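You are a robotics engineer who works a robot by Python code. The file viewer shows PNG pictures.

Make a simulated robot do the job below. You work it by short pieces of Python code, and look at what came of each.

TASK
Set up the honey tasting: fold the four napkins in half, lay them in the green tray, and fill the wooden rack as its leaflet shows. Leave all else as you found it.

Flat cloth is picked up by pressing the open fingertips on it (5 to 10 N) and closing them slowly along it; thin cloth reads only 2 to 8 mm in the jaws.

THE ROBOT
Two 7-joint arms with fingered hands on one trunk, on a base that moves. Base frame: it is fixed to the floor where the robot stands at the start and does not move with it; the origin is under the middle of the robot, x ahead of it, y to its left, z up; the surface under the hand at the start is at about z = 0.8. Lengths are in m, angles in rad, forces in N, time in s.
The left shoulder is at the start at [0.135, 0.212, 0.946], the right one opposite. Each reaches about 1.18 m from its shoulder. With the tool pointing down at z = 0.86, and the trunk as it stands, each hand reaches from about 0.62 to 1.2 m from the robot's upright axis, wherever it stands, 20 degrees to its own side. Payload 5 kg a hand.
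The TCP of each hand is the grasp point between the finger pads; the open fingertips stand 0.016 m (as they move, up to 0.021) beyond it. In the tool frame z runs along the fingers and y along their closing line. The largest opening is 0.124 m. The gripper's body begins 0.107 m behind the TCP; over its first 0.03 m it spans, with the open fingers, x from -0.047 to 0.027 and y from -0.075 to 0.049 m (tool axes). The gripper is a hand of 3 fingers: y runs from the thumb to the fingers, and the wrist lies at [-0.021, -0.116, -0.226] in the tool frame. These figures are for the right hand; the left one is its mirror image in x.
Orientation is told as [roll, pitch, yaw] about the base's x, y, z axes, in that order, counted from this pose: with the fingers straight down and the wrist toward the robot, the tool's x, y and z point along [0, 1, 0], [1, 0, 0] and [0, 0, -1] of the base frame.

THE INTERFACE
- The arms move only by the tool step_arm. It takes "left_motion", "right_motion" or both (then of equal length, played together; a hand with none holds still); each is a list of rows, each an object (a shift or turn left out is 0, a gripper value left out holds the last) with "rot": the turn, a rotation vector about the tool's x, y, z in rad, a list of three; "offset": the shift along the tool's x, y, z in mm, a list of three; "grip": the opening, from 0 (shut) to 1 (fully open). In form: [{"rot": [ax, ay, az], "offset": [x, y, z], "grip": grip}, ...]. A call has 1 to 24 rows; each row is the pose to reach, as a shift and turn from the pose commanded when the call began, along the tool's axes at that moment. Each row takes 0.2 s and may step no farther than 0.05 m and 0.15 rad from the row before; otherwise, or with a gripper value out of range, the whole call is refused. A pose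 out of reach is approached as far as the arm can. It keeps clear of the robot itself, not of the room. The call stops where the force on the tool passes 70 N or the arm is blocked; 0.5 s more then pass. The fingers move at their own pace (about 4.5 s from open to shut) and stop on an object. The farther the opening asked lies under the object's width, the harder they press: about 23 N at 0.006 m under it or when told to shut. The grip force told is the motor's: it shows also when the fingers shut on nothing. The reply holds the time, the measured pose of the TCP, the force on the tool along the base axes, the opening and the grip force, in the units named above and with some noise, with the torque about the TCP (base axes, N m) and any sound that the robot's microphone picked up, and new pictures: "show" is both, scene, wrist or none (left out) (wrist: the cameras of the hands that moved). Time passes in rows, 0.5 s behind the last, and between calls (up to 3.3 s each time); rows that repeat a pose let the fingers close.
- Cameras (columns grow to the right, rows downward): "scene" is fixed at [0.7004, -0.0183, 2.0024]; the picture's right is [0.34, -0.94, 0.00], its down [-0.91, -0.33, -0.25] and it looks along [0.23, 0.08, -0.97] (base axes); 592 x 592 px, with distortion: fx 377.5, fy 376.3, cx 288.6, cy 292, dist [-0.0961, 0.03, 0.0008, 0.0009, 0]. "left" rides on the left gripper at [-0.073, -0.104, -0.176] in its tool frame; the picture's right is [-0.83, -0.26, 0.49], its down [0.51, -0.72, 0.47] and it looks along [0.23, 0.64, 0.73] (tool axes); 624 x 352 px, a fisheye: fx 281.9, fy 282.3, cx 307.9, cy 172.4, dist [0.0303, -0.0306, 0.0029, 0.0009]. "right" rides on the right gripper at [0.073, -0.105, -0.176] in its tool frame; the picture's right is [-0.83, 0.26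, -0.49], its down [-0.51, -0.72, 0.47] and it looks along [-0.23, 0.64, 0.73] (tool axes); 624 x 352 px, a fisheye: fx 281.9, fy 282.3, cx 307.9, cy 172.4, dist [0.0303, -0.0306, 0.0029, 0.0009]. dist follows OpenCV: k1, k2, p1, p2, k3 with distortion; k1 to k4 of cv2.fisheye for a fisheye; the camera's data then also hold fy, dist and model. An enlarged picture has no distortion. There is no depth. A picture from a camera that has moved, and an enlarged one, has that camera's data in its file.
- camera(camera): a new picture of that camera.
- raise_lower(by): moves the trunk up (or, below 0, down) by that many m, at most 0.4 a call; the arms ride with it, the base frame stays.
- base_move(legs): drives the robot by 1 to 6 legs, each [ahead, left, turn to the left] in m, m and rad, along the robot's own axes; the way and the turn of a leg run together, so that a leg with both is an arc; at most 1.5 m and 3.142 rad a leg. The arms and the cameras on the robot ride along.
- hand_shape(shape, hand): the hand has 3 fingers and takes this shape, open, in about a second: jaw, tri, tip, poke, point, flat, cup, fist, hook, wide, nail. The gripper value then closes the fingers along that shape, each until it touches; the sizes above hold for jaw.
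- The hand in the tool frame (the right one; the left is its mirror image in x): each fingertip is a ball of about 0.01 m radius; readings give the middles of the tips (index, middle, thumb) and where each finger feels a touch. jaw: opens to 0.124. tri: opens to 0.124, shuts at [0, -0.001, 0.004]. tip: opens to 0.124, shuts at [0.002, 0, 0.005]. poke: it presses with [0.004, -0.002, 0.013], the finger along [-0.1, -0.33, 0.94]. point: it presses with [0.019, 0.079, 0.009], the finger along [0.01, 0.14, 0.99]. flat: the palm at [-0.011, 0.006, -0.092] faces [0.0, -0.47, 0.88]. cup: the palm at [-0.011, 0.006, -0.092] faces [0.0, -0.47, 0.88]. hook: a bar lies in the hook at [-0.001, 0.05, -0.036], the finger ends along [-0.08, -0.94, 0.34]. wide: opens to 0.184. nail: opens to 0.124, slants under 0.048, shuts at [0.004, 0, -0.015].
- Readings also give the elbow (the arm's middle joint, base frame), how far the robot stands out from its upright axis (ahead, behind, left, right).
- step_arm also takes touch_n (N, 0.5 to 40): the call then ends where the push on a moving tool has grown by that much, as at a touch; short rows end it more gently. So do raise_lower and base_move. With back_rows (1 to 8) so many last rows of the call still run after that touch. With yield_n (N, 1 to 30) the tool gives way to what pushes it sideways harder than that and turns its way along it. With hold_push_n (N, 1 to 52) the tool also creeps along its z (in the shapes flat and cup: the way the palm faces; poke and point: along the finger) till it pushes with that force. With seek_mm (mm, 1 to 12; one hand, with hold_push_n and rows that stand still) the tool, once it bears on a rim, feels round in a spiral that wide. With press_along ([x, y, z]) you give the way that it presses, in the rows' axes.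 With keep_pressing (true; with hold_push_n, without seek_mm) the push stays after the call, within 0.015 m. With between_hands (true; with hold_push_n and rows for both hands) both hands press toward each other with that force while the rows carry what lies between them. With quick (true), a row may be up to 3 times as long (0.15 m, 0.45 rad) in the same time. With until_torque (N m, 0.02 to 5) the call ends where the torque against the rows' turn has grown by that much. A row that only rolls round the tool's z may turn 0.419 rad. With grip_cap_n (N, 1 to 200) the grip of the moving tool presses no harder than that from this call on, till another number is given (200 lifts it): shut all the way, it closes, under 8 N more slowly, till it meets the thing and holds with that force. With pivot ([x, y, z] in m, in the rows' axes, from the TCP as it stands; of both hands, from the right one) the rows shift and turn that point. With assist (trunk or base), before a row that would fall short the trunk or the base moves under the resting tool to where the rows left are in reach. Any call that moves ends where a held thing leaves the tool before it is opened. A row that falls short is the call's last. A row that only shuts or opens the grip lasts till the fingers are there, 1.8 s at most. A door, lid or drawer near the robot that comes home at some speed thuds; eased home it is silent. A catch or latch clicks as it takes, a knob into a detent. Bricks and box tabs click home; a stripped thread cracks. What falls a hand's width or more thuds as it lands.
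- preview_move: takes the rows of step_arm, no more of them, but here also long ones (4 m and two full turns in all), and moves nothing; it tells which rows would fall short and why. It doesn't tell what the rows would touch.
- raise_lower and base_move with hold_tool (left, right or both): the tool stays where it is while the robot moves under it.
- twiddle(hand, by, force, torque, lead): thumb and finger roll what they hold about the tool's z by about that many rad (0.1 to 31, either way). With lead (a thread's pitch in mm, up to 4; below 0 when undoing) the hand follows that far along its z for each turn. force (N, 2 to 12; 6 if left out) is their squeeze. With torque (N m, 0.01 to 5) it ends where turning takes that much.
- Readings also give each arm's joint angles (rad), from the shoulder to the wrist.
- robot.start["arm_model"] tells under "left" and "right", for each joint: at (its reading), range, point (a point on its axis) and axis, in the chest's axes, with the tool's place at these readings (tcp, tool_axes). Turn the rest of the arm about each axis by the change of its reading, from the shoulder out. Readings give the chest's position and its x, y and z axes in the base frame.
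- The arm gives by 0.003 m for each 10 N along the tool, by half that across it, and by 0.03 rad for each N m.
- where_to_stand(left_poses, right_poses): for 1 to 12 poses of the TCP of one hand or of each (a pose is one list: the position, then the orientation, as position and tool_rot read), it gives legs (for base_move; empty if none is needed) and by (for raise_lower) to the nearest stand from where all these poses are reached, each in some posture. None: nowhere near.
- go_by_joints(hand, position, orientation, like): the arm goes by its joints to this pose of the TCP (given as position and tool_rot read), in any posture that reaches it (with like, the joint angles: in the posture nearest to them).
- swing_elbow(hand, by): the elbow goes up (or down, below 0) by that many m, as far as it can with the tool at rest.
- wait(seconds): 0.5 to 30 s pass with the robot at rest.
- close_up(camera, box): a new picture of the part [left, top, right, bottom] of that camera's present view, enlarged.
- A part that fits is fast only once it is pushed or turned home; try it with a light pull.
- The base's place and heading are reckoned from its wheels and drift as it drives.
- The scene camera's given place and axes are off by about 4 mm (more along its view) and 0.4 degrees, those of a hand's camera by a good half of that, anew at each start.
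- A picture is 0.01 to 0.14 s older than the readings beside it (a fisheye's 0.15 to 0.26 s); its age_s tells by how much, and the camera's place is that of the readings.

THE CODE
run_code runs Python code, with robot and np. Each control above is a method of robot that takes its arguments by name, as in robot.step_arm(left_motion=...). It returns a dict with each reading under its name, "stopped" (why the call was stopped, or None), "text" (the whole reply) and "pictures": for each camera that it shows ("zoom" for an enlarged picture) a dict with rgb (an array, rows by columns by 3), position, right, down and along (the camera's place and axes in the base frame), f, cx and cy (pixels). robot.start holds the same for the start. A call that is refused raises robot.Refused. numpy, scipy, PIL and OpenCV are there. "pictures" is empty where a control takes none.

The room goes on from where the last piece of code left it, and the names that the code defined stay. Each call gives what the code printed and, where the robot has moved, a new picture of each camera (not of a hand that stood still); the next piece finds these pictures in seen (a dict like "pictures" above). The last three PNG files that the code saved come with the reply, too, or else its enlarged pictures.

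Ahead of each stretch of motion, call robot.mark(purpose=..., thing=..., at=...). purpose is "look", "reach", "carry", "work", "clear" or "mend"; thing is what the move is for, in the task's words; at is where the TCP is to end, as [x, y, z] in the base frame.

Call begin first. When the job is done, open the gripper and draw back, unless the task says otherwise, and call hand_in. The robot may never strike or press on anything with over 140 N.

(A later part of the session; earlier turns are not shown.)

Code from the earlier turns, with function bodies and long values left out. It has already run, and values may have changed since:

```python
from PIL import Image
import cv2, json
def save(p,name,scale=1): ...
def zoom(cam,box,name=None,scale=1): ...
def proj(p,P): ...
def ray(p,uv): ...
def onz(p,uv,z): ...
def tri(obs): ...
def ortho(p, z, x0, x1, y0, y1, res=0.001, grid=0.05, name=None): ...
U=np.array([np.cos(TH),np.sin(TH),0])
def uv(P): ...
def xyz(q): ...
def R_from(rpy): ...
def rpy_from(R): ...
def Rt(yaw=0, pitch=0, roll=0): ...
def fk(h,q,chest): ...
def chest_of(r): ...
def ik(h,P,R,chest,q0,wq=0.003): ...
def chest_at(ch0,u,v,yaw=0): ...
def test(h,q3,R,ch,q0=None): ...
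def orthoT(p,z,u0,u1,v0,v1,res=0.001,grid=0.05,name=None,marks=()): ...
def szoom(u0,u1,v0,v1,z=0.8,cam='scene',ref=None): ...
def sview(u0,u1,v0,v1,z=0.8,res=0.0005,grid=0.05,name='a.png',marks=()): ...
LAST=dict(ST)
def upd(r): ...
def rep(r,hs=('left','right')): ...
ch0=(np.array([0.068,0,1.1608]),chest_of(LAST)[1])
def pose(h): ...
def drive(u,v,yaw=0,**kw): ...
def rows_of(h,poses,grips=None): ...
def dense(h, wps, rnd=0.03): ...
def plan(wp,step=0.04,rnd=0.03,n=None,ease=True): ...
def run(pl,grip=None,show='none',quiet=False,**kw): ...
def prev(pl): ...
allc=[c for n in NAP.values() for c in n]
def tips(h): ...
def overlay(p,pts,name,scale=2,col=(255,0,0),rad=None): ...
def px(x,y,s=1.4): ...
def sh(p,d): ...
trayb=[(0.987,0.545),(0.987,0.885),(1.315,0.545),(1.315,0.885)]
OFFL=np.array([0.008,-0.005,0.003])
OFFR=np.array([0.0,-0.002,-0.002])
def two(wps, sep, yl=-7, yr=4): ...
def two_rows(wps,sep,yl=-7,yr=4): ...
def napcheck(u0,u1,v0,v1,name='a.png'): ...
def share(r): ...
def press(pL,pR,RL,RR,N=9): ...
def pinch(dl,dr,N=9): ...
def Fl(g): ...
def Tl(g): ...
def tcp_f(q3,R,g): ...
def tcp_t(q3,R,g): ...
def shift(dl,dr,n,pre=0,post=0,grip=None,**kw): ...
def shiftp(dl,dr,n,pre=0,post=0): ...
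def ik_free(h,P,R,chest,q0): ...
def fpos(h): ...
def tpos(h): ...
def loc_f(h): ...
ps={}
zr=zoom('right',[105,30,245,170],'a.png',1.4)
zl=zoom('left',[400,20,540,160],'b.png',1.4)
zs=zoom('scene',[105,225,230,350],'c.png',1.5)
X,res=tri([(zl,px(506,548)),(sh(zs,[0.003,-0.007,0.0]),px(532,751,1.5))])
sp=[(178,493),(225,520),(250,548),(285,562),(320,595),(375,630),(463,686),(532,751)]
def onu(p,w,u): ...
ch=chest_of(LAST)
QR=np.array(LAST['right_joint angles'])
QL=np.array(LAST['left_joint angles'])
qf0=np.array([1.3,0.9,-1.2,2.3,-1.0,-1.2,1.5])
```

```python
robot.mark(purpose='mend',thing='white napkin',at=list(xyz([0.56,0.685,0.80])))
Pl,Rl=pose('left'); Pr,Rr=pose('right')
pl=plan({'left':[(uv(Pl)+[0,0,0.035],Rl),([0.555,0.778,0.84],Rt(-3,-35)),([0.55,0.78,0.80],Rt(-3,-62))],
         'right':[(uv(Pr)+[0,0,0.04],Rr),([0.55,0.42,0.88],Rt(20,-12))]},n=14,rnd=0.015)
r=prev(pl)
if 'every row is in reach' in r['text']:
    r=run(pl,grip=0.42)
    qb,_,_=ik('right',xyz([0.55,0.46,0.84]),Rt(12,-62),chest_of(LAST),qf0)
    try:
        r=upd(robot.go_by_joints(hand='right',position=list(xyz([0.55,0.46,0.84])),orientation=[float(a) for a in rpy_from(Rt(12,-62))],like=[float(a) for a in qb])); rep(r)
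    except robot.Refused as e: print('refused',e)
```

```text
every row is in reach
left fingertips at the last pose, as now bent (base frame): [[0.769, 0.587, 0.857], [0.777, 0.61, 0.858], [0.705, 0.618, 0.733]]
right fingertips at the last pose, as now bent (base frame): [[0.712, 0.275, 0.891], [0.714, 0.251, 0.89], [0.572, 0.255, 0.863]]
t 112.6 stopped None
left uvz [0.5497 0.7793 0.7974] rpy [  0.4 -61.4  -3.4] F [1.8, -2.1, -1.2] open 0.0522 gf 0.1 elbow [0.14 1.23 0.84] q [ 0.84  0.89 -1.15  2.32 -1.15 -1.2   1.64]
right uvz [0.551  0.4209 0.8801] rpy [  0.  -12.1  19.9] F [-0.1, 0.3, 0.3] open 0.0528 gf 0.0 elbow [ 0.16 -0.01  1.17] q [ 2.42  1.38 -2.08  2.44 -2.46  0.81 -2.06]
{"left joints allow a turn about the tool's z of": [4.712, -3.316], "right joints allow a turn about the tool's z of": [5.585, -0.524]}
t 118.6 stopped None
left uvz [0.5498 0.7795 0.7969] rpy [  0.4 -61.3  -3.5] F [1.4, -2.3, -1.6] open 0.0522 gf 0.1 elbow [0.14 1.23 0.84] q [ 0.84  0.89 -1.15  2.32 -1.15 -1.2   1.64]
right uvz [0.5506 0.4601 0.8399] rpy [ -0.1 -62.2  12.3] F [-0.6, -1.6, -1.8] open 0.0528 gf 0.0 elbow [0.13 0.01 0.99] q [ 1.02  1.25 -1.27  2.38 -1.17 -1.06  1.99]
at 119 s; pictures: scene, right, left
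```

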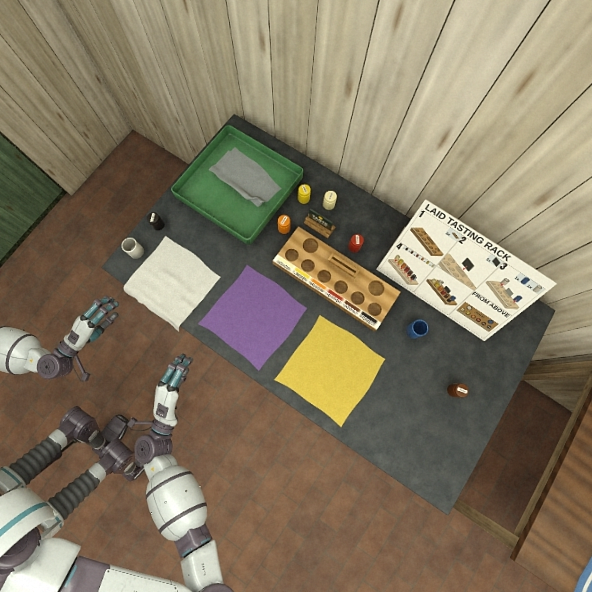

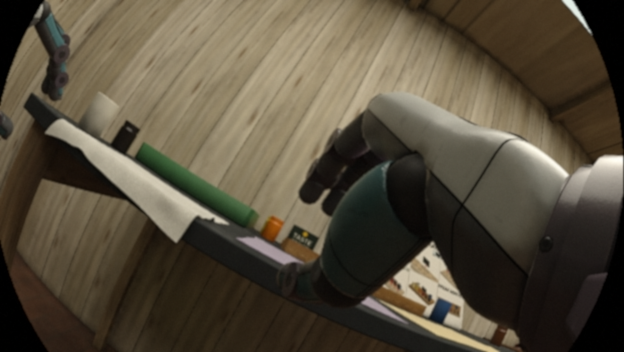

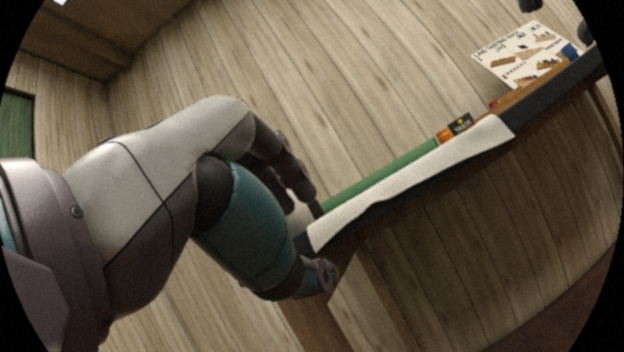

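```python
def front(p,u,v0,v1,z0,z1,res=0.0003,marks=()):
    zs_=z1-np.arange(int(round((z1-z0)/res)))*res; vs=v1-np.arange(int(round((v1-v0)/res)))*res
    Zg,Vg=np.meshgrid(zs_,vs,indexing='ij')
    P=xyz(np.stack([np.full(Zg.size,u),Vg.ravel(),Zg.ravel()],-1))
    w=proj(p,P).reshape(len(zs_),len(vs),2).astype(np.float32)
    im=cv2.remap(np.ascontiguousarray(p['rgb']),w[...,0],w[...,1],cv2.INTER_CUBIC); ov=im.copy()
    for z in np.arange(np.ceil(z0/0.02)*0.02,z1,0.02):
        r_=int(round((z1-z)/res)); cv2.line(ov,(0,r_),(len(vs),r_),(0,255,255),1)
    for y in np.arange(np.ceil(v0/0.05)*0.05,v1,0.05):
        c=int(round((v1-y)/res)); cv2.line(ov,(c,0),(c,len(zs_)),(0,255,255),1)
    im=cv2.addWeighted(im,0.7,ov,0.3,0)
    for z in np.arange(np.ceil(z0/0.02)*0.02,z1,0.02): cv2.putText(im,'%.2f'%z,(2,int(round((z1-z)/res))-2),0,0.4,(255,0,255),1)
    for y in np.arange(np.ceil(v0/0.05)*0.05,v1,0.05): cv2.putText(im,'%.2f'%y,(int(round((v1-y)/res))+2,12),0,0.4,(255,0,255),1)
    for m in marks: cv2.circle(im,(int(round((v1-m[1])/res)),int(round((z1-m[2])/res))),int(0.01/res),(255,0,0),1)
    return im
zl=zoom('left',[280,60,540,300]); zr=zoom('right',[20,80,230,280])
Image.fromarray(np.vstack([front(zl,0.635,0.5,0.88,0.74,0.85),front(zr,0.632,0.5,0.88,0.74,0.85)])).save('a.png')
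sview(0.58,0.88,0.53,0.85,z=0.79,res=0.0004,name='b.png');
```

```text
at 119 s; pictures: a.png, b.png
```

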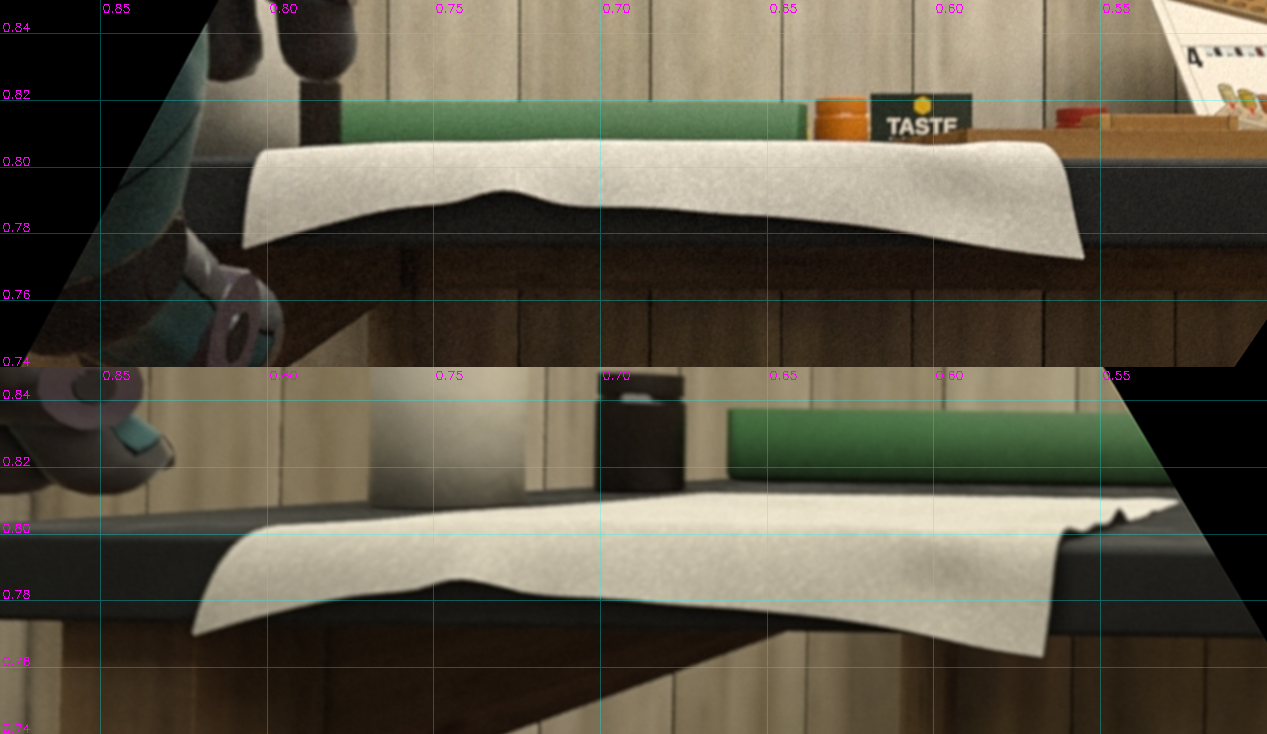

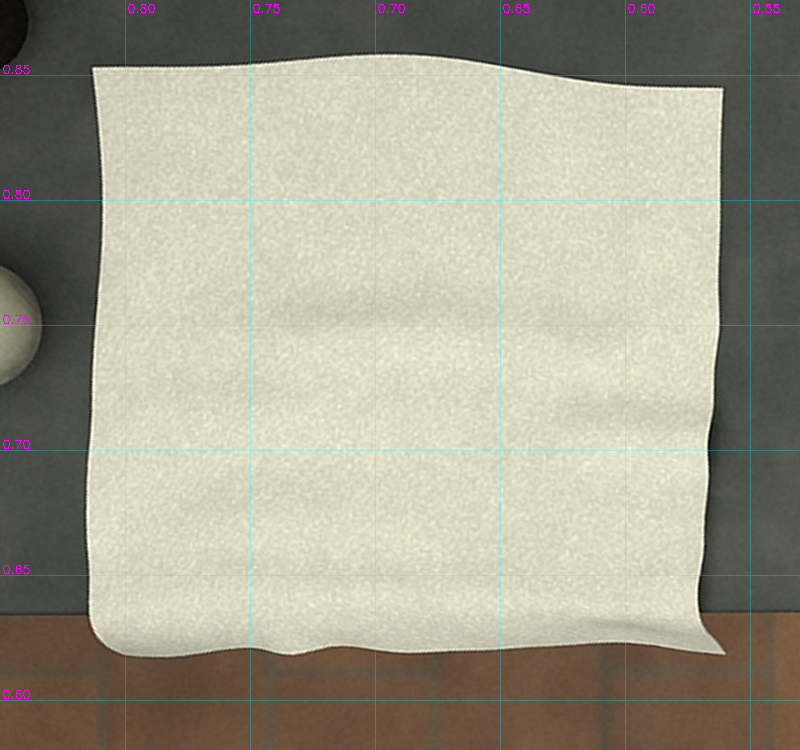

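```python
EDGE={'left':np.array([0.639,0.802]),'right':np.array([0.632,0.796])}
def loc_t(h): return np.array(LAST[h+'_fingertips'][2])
RE={'left':Rt(-2,-62),'right':Rt(2,-62)}
def thumb_pose(h,du,v,dz,lt=None,R=None):
    R=RE[h] if R is None else R; lt=loc_t(h) if lt is None else lt
    return xyz([EDGE[h][0]+du,v,EDGE[h][1]+dz])-R@lt,R
VT={'left':0.780,'right':0.586}
robot.mark(purpose='reach',thing='white napkin',at=list(xyz([0.625,0.685,0.80])))
pl=plan({'left':[(uv(thumb_pose('left',-0.06,VT['left'],-0.043)[0]),RE['left']),(uv(thumb_pose('left',-0.02,VT['left'],-0.043)[0]),RE['left'])],
         'right':[(uv(thumb_pose('right',-0.07,VT['right'],-0.043)[0]),RE['right']),(uv(thumb_pose('right',-0.02,VT['right'],-0.043)[0]),RE['right'])]},n=10,rnd=0.015)
r=prev(pl)
def edgecheck(v0,v1):
    zl=zoom('left',[270,50,560,310]); zr=zoom('right',[50,50,340,310])
    tp=uv(np.r_[tips('left'),tips('right')])
    Image.fromarray(np.vstack([overlay(zl,xyz(tp),None,1.2),])).save('a.png')
    Image.fromarray(np.vstack([overlay(zr,xyz(tp),None,1.2),])).save('b.png')
    sview(0.56,0.74,v0,v1,z=0.82,res=0.0003,name='c.png',marks=[tuple(a[:2])+(0.01,) for a in tp])
if 'every row is in reach' in r['text']:
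    r=run(pl); print(tpos('left'),fpos('left'),tpos('right'),fpos('right'))
    edgecheck(0.52,0.86)
```

```text
every row is in reach
left fingertips at the last pose, as now bent (base frame): [[0.834, 0.573, 0.822], [0.84, 0.595, 0.822], [0.803, 0.59, 0.759]]
right fingertips at the last pose, as now bent (base frame): [[0.78, 0.404, 0.815], [0.776, 0.381, 0.815], [0.744, 0.404, 0.752]]
t 121.1 stopped None
left uvz [0.6326 0.7799 0.7935] rpy [  0.  -62.   -1.9] F [1.4, -1.9, -1.3] open 0.0522 gf 0.1 elbow [0.18 1.2  0.83] q [ 0.94  0.82 -1.09  2.17 -1.07 -1.12  1.66]
right uvz [0.626  0.5857 0.7867] rpy [  0.5 -61.8   1.3] F [-0.7, -1.7, -1.6] open 0.0528 gf 0.1 elbow [0.22 0.14 0.83] q [ 1.06  0.77 -1.26  2.15 -1.06 -1.25  1.65]
{"left joints allow a turn about the tool's z of": [5.061, -3.142], "right joints allow a turn about the tool's z of": [3.142, -5.061]}
[0.6185 0.7801 0.759 ] [0.6534 0.783  0.8221] [0.6115 0.5853 0.7534] [0.6473 0.5829 0.8157]
at 121 s; pictures: scene, right, left, a.png, b.png, c.png
```

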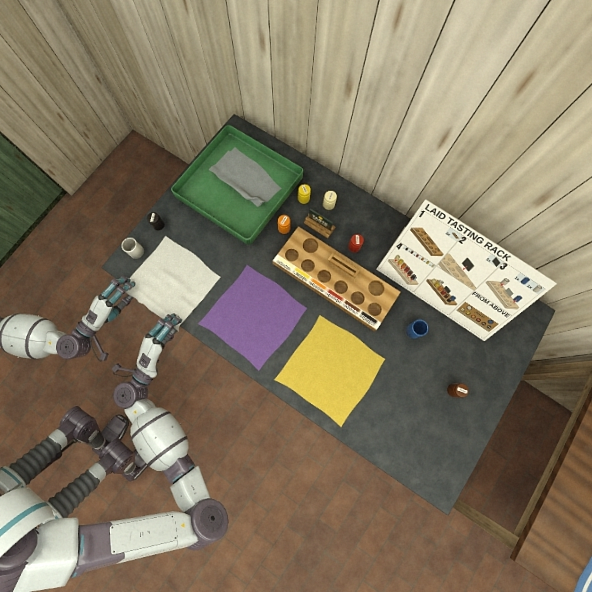

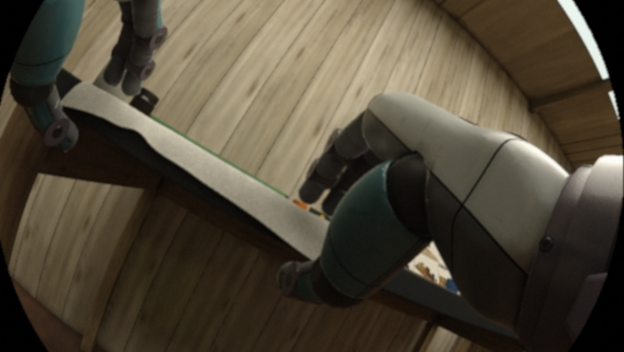

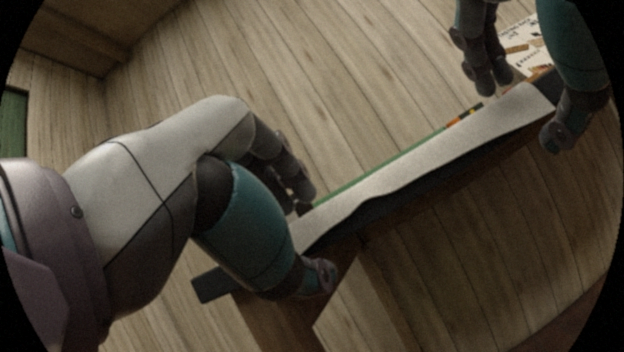

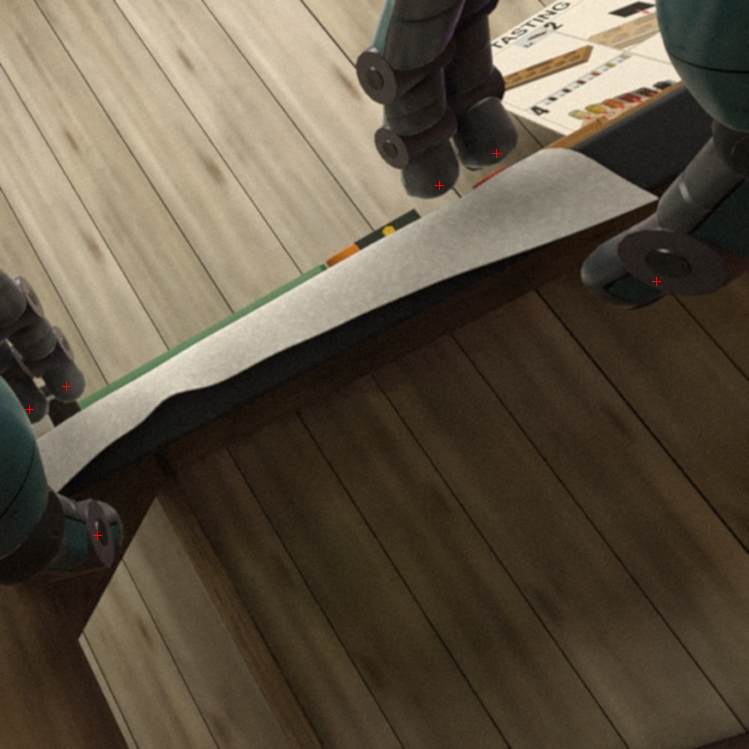

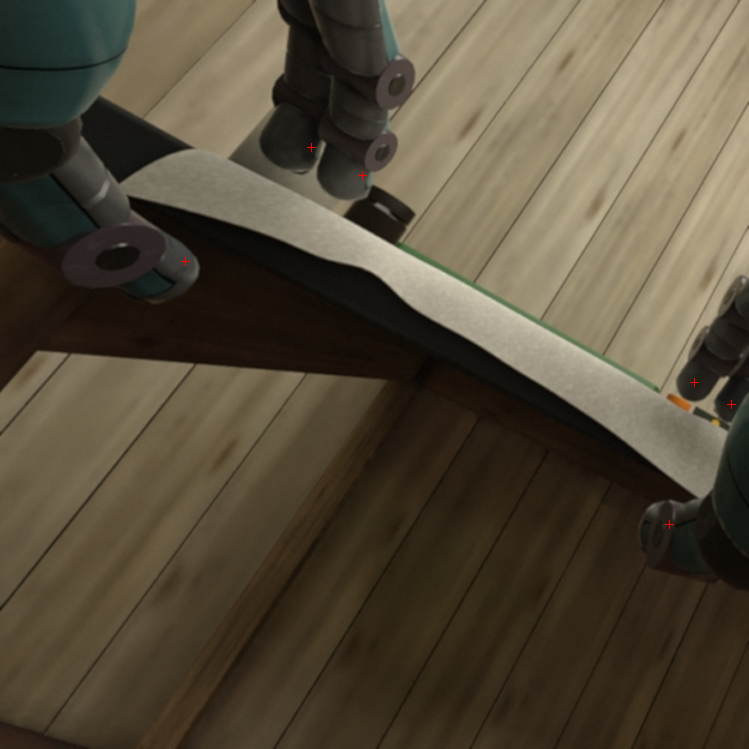

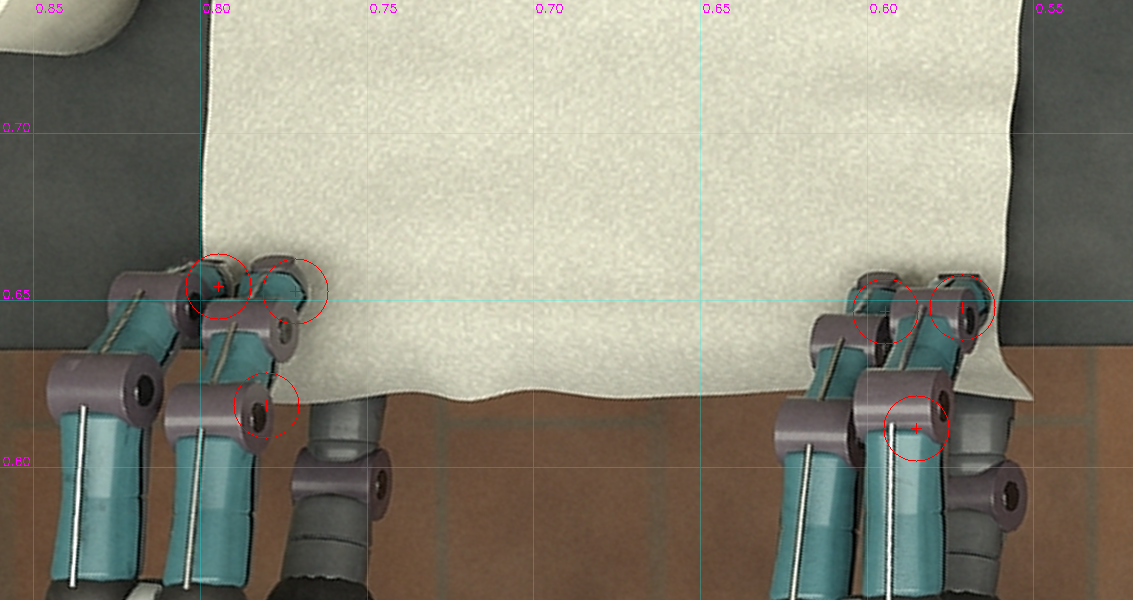

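```python
EDGE={'left':np.array([0.637,0.802]),'right':np.array([0.636,0.796])}
path=[(-0.011,-0.043),(-0.003,-0.042),(-0.004,-0.039),(-0.011,-0.034),(-0.015,-0.027),(-0.016,-0.019),(-0.016,-0.012)]
ps={h:[thumb_pose(h,a,VT[h],b) for a,b in path] for h in('left','right')}
r=run(ps); print(tpos('left'),tpos('right'))
edgecheck(0.52,0.86)
```

```text
t 122.9 stopped None
left uvz [0.6355 0.7805 0.8252] rpy [  0.  -62.   -1.9] F [1.2, -2.4, -1.4] open 0.0522 gf 0.1 elbow [0.19 1.21 0.84] q [ 0.96  0.83 -1.07  2.22 -1.   -1.13  1.6 ]
right uvz [0.6344 0.5873 0.8167] rpy [ -0.4 -62.    2.6] F [-1.2, -1.5, -1.4] open 0.0528 gf 0.0 elbow [0.23 0.14 0.84] q [ 1.09  0.78 -1.24  2.19 -1.   -1.24  1.6 ]
{"left joints allow a turn about the tool's z of": [5.061, -3.142], "right joints allow a turn about the tool's z of": [3.142, -5.061]}
[0.6215 0.7807 0.7907] [0.62   0.5865 0.7834]
at 123 s; pictures: scene, right, left, a.png, b.png, c.png
```

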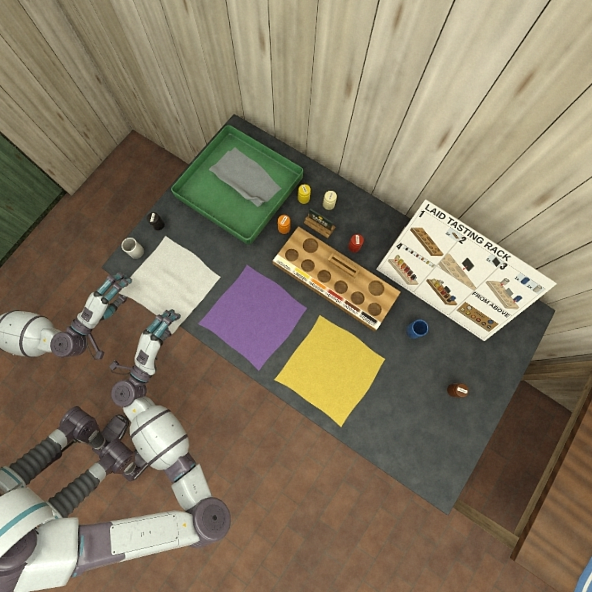

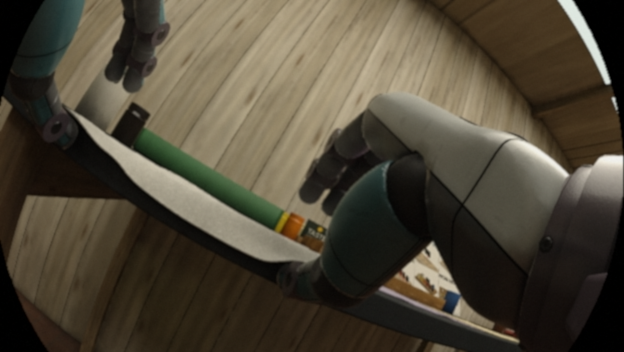

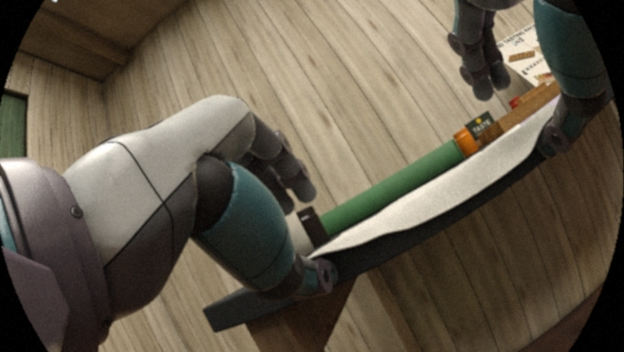

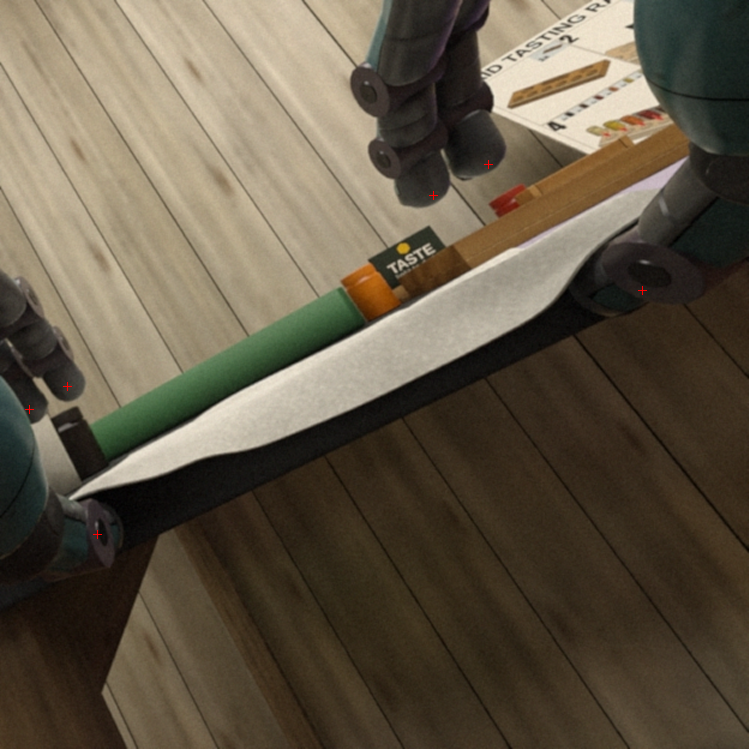

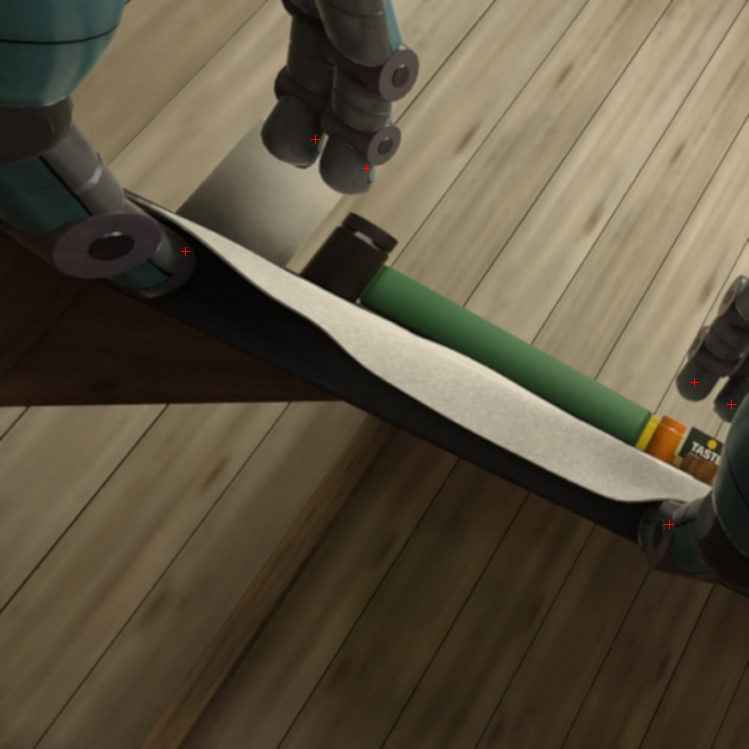

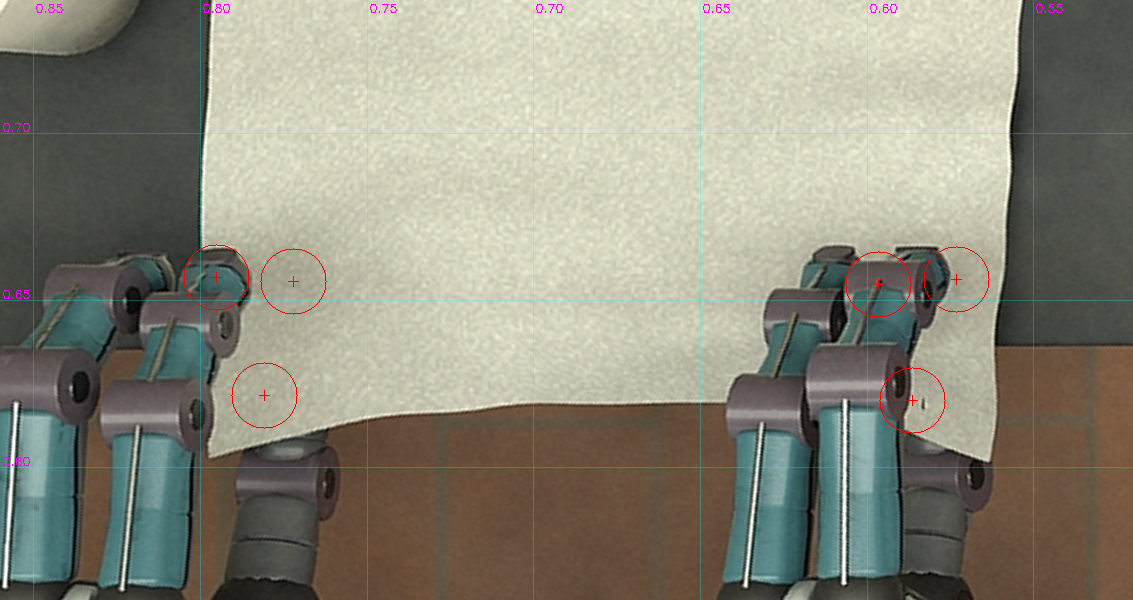

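```python
robot.mark(purpose='work',thing='white napkin',at=list(xyz([0.625,0.685,0.81])))
def close_on_thumb(g0,a0,b0,a1,b1,n=9):
    ps={}
    for h in('left','right'):
        lt0=loc_t(h); lt1=np.array([lt0[0],-0.011,0.0035]); ps[h]=[]
        for i in range(n+3):
            t=min((i+1)/n,1)
            ps[h].append(thumb_pose(h,a0+(a1-a0)*t,VT[h],b0+(b1-b0)*t,lt0+(lt1-lt0)*t))
    return run(ps,grip=0.0)
r=close_on_thumb(0.42,-0.016,-0.012,-0.0145,-0.002); print(r['left_fingertips'],r['right_fingertips'],tpos('left'),tpos('right'))
edgecheck(0.52,0.86)
```

```text
t 125.8 stopped None
left uvz [0.6248 0.7799 0.8117] rpy [  0.  -62.1  -1.9] F [2.7, -1.9, 0.6] open 0.0 gf 22.7 elbow [0.18 1.21 0.84] q [ 0.95  0.83 -1.09  2.21 -1.04 -1.14  1.62]
right uvz [0.6238 0.5858 0.8062] rpy [ -0.4 -62.1   2.1] F [-0.3, -1.4, 0.0] open 0.0 gf 20.2 elbow [0.23 0.14 0.84] q [ 1.08  0.78 -1.26  2.19 -1.03 -1.26  1.62]
{'left_mean force': [1.87, -2.36, -0.55], 'right_mean force': [-0.72, -1.57, -0.87], "left joints allow a turn about the tool's z of": [5.061, -3.142], "right joints allow a turn about the tool's z of": [3.142, -5.061]}
[[-0.0108, 0.0039, 0.0061], [0.0162, 0.0009, 0.0037], [0.001, -0.0085, 0.0048]] [[0.0088, 0.006, 0.0053], [-0.016, 0.0058, 0.006], [0.0002, -0.0118, 0.0055]] [0.6251 0.7809 0.8019] [0.6231 0.5859 0.7932]
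at 127 s; pictures: scene, right, left, a.png, b.png, c.png
```

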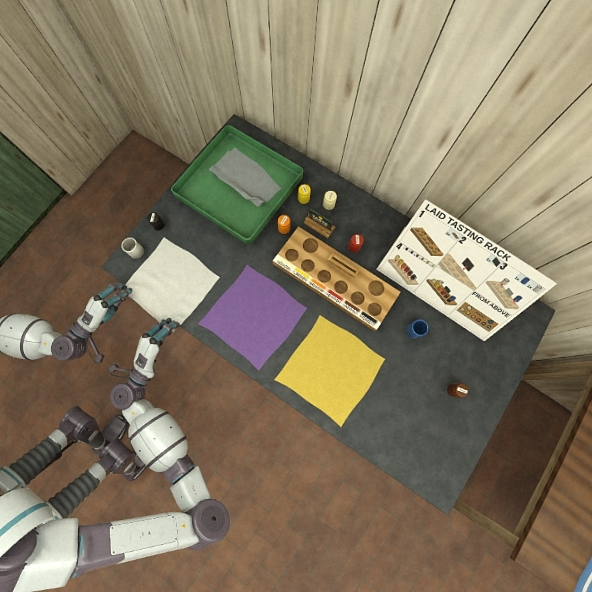

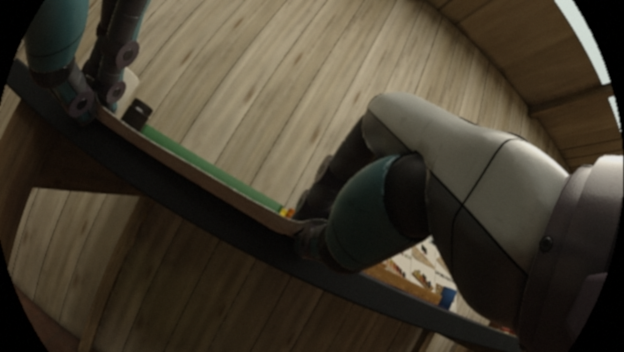

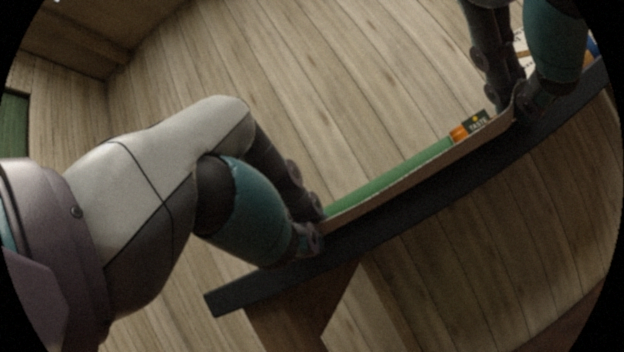

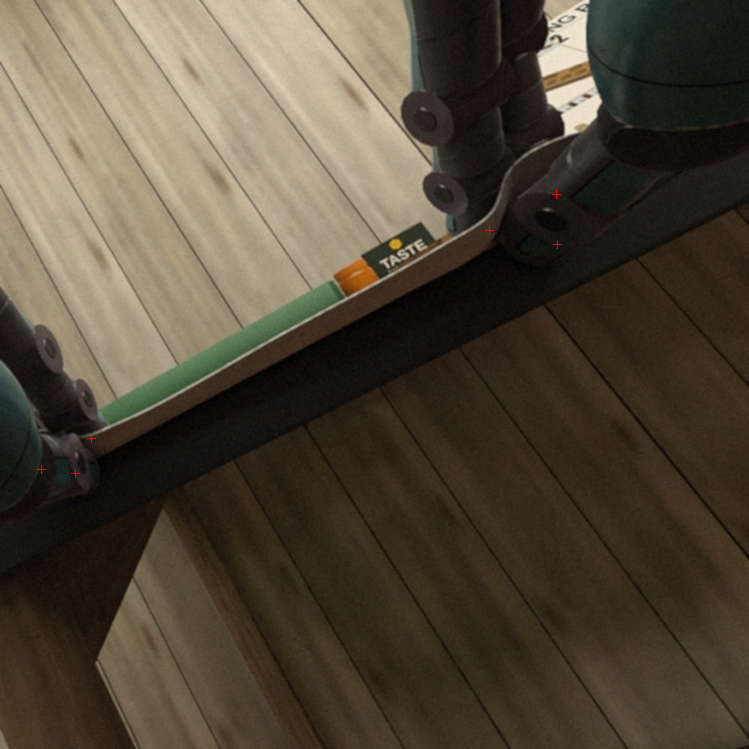

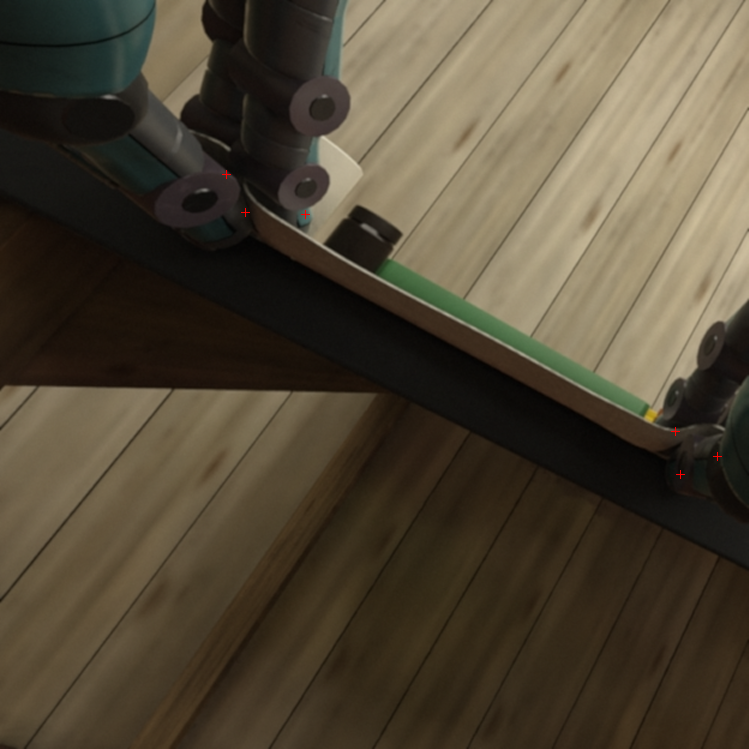

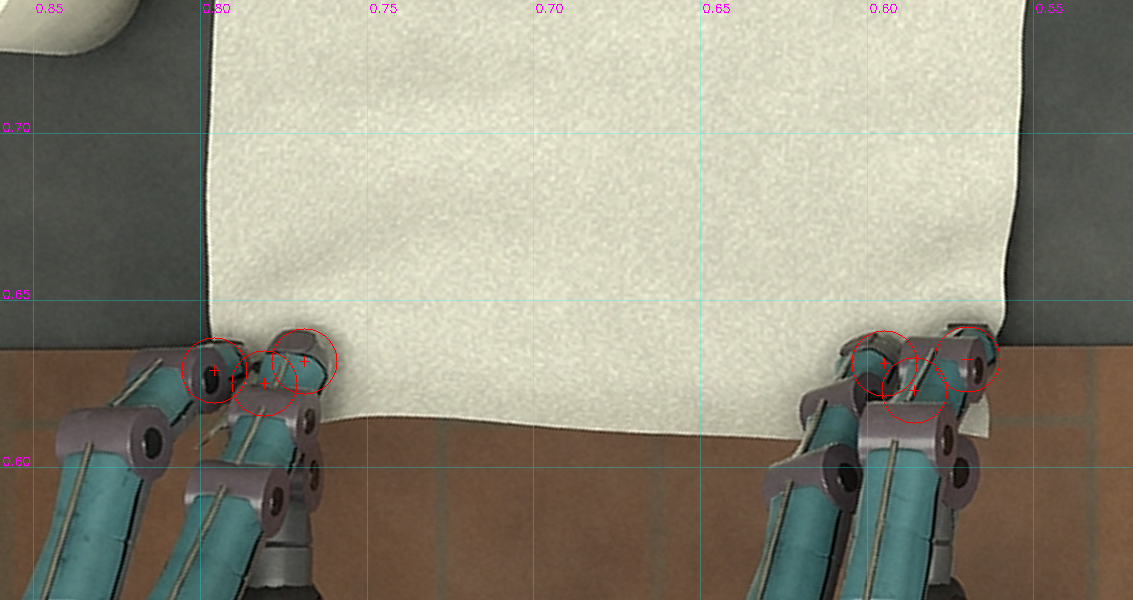

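```python
QR=np.array(LAST['right_joint angles']); QL=np.array(LAST['left_joint angles'])
for bu in(0.18,0.24):
    ch=chest_at(ch0,bu,0.69); ql,qr=QL,QR; print(bu)
    for tu,tz,pi in((1.05,1.115,-35),(1.15,1.05,-30),(1.008,0.915,-5),(1.07,0.885,15),(1.12,0.826,30),(1.17,0.84,30)):
        ql=test('left',[tu,0.715+0.097,tz],Rt(-2,pi),ch,ql); qr=test('right',[tu,0.715-0.097,tz],Rt(2,pi),ch,qr)
robot.mark(purpose='carry',thing='white napkin',at=list(xyz([0.78,0.68,1.115])))
def two2(wps,sep,yl=-2,yr=2,oL=None,oR=None):
    oL=OFFL if oL is None else oL; oR=OFFR if oR is None else oR
    o=(oL+oR)/2
    return {'left':[([u+oL[0],v+o[1]+sep/2,z+oL[2]],Rt(yl,p)) for u,v,z,p in wps],
            'right':[([u+oR[0],v+o[1]-sep/2,z+oR[2]],Rt(yr,p)) for u,v,z,p in wps]}
OFFL=np.array([0.002,-0.005,0.003]); OFFR=np.array([0.0,-0.002,-0.003])
pl=plan(two2([(0.620,0.686,0.87,-58),(0.69,0.682,1.01,-45),(0.78,0.682,1.115,-35)],0.193),step=0.028,rnd=0.03)
r=prev(pl)
if 'every row is in reach' in r['text']: r=run(pl,show='both')
```

```text
0.18
left [1.05  0.812 1.115] err 0.000 0.000 q [ 1.72  0.65 -0.83  1.96  0.36 -1.37  0.89] margin 0.55 elbow [0.64 1.17 1.01]
right [1.05  0.618 1.115] err 0.000 0.000 q [ 1.77  0.58 -0.91  1.94  0.32 -1.41  0.95] margin 0.57 elbow [0.66 0.24 1.02]
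left [1.15  0.812 1.05 ] err 0.000 0.000 q [ 1.73  0.55 -0.87  1.65  0.38 -1.2   0.81] margin 0.81 elbow [0.66 1.13 1.  ]
right [1.15  0.618 1.05 ] err 0.000 0.000 q [ 1.77  0.49 -0.94  1.63  0.34 -1.23  0.87] margin 0.78 elbow [0.68 0.28 1.01]
left [1.008 0.812 0.915] err 0.000 0.000 q [ 1.61  0.64 -0.9   1.85  0.64 -1.51  0.85] margin 0.49 elbow [0.62 1.16 0.97]
right [1.008 0.618 0.915] err 0.000 0.000 q [ 1.66  0.56 -0.97  1.83  0.62 -1.54  0.91] margin 0.47 elbow [0.65 0.25 0.97]
left [1.07  0.812 0.885] err 0.000 0.000 q [ 1.73  0.45 -0.9   1.38  0.85 -1.62  0.63] margin 0.38 elbow [0.68 1.09 0.99]
right [1.07  0.618 0.885] err 0.000 0.000 q [ 1.76  0.39 -0.95  1.36  0.84 -1.63  0.68] margin 0.38 elbow [0.69 0.32 1.  ]
left [1.12  0.812 0.826] err 0.000 0.000 q [ 1.83  0.24 -0.93  0.81  0.91 -1.63  0.38] margin 0.38 elbow [0.72 0.99 1.03]
right [1.12  0.618 0.826] err 0.000 0.000 q [ 1.85  0.17 -0.96  0.77  0.91 -1.61  0.42] margin 0.39 elbow [0.73 0.43 1.03]
left [1.17  0.812 0.84 ] err 0.000 0.001 q [ 2.01  0.02 -0.93  0.24  0.91 -1.46  0.14] margin 0.21 elbow [0.74 0.88 1.11]
right [1.17  0.618 0.84 ] err 0.003 0.008 q [ 2.04 -0.06 -0.95  0.17  0.91 -1.43  0.17] margin 0.13 elbow [0.74 0.54 1.12]
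0.24
left [1.05  0.812 1.115] err 0.000 0.000 q [ 1.69  0.7  -0.81  2.12  0.36 -1.46  0.93] margin 0.39 elbow [0.68 1.19 1.  ]
right [1.05  0.618 1.115] err 0.000 0.000 q [ 1.74  0.62 -0.89  2.1   0.32 -1.52  0.99] margin 0.41 elbow [0.71 0.22 1.01]
left [1.15  0.812 1.05 ] err 0.000 0.000 q [ 1.68  0.62 -0.86  1.83  0.37 -1.29  0.86] margin 0.68 elbow [0.7  1.16 0.99]
right [1.15  0.618 1.05 ] err 0.000 0.000 q [ 1.73  0.55 -0.93  1.81  0.33 -1.33  0.92] margin 0.67 elbow [0.72 0.25 1.  ]
left [1.008 0.812 0.915] err 0.000 0.000 q [ 1.56  0.69 -0.89  2.01  0.64 -1.58  0.92] margin 0.42 elbow [0.66 1.19 0.96]
right [1.008 0.618 0.915] err 0.000 0.000 q [ 1.61  0.61 -0.95  1.99  0.61 -1.62  0.98] margin 0.38 elbow [0.69 0.23 0.96]
left [1.07  0.812 0.885] err 0.000 0.000 q [ 1.67  0.53 -0.89  1.59  0.86 -1.69  0.72] margin 0.31 elbow [0.72 1.12 0.97]
right [1.07  0.618 0.885] err 0.000 0.000 q [ 1.69  0.45 -0.93  1.57  0.84 -1.7   0.78] margin 0.30 elbow [0.73 0.29 0.98]
left [1.12  0.812 0.826] err 0.000 0.000 q [ 1.74  0.36 -0.92  1.14  0.94 -1.72  0.53] margin 0.29 elbow [0.75 1.04 0.99]
right [1.12  0.618 0.826] err 0.000 0.000 q [ 1.75  0.29 -0.95  1.11  0.93 -1.71  0.58] margin 0.29 elbow [0.76 0.37 0.99]
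left [1.17  0.812 0.84 ] err 0.000 0.000 q [ 1.83  0.26 -0.93  0.88  0.92 -1.66  0.41] margin 0.35 elbow [0.78 1.   1.03]
right [1.17  0.618 0.84 ] err 0.000 0.000 q [ 1.85  0.2  -0.95  0.85  0.92 -1.65  0.46] margin 0.36 elbow [0.78 0.41 1.03]
every row is in reach
left fingertips at the last pose, as now bent (base frame): [[0.962, 0.531, 1.115], [0.966, 0.556, 1.114], [0.954, 0.546, 1.108]]
right fingertips at the last pose, as now bent (base frame): [[0.913, 0.37, 1.108], [0.911, 0.339, 1.108], [0.902, 0.355, 1.104]]
t 131.1 stopped None
left uvz [0.7824 0.7751 1.1174] rpy [ -0.1 -34.9  -2.1] F [0.2, -3.7, -0.9] open 0.0 gf 23.2 elbow [0.4  1.15 1.  ] q [ 1.71  0.66 -0.82  2.07  0.36 -1.45  0.92]
right uvz [0.781  0.582  1.1113] rpy [  0.1 -35.    1.8] F [0.3, 0.5, -0.9] open 0.0 gf 22.8 elbow [0.42 0.19 1.01] q [ 1.74  0.63 -0.89  2.07  0.32 -1.48  0.98]
{"left joints allow a turn about the tool's z of": [4.014, -0.873], "right joints allow a turn about the tool's z of": [0.698, -4.189]}
at 131 s; pictures: scene, right, left
```

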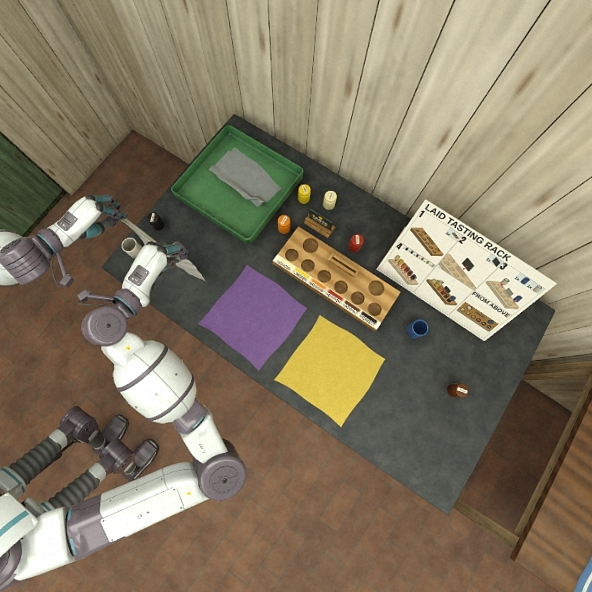

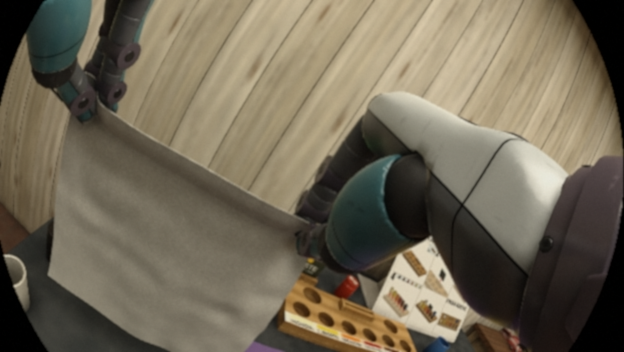

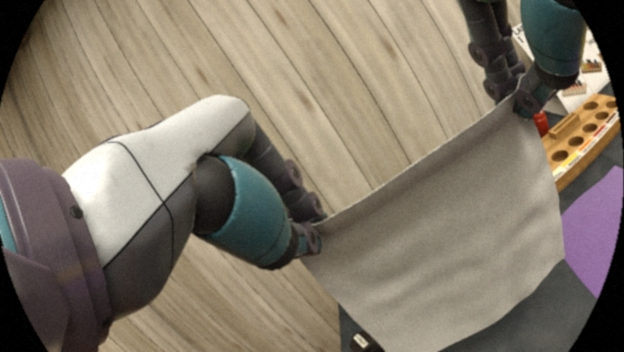

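```python
robot.mark(purpose='carry',thing='white napkin',at=list(xyz([1.15,0.715,1.055])))
r=drive(0.23,0.69); rep(r)
zl=zoom('left',[200,0,624,352]); zr=zoom('right',[0,0,424,352])
a=orthoT(zl,0.803,0.78,1.40,0.22,0.95,0.0011,0.05,None,allc+trayb)
b=orthoT(zr,0.797,0.78,1.40,0.22,0.95,0.0011,0.05,None,allc+trayb)
Image.fromarray(np.hstack([a,b])).save('a.png')
tp=np.r_[tips('left'),tips('right')]
overlay(zoom('scene',[140,100,320,280]),tp,'b.png',1.6);
```

```text
base [0.2319 0.6954 0.    ] 0.178667500669602
t 133.9 stopped None
left uvz [1.0596 0.8076 1.1175] rpy [ -0.1 -35.   -1.9] F [0.2, -4.3, -0.9] open 0.0 gf 23.0 elbow [0.68 1.18 1.  ] q [ 1.7   0.66 -0.82  2.07  0.35 -1.45  0.92]
right uvz [1.0586 0.6147 1.1114] rpy [  0.1 -35.1   2. ] F [-0.4, 1.2, -0.5] open 0.0 gf 23.0 elbow [0.7  0.22 1.01] q [ 1.74  0.63 -0.89  2.07  0.32 -1.48  0.98]
at 135 s; pictures: scene, right, left, a.png, b.png
```

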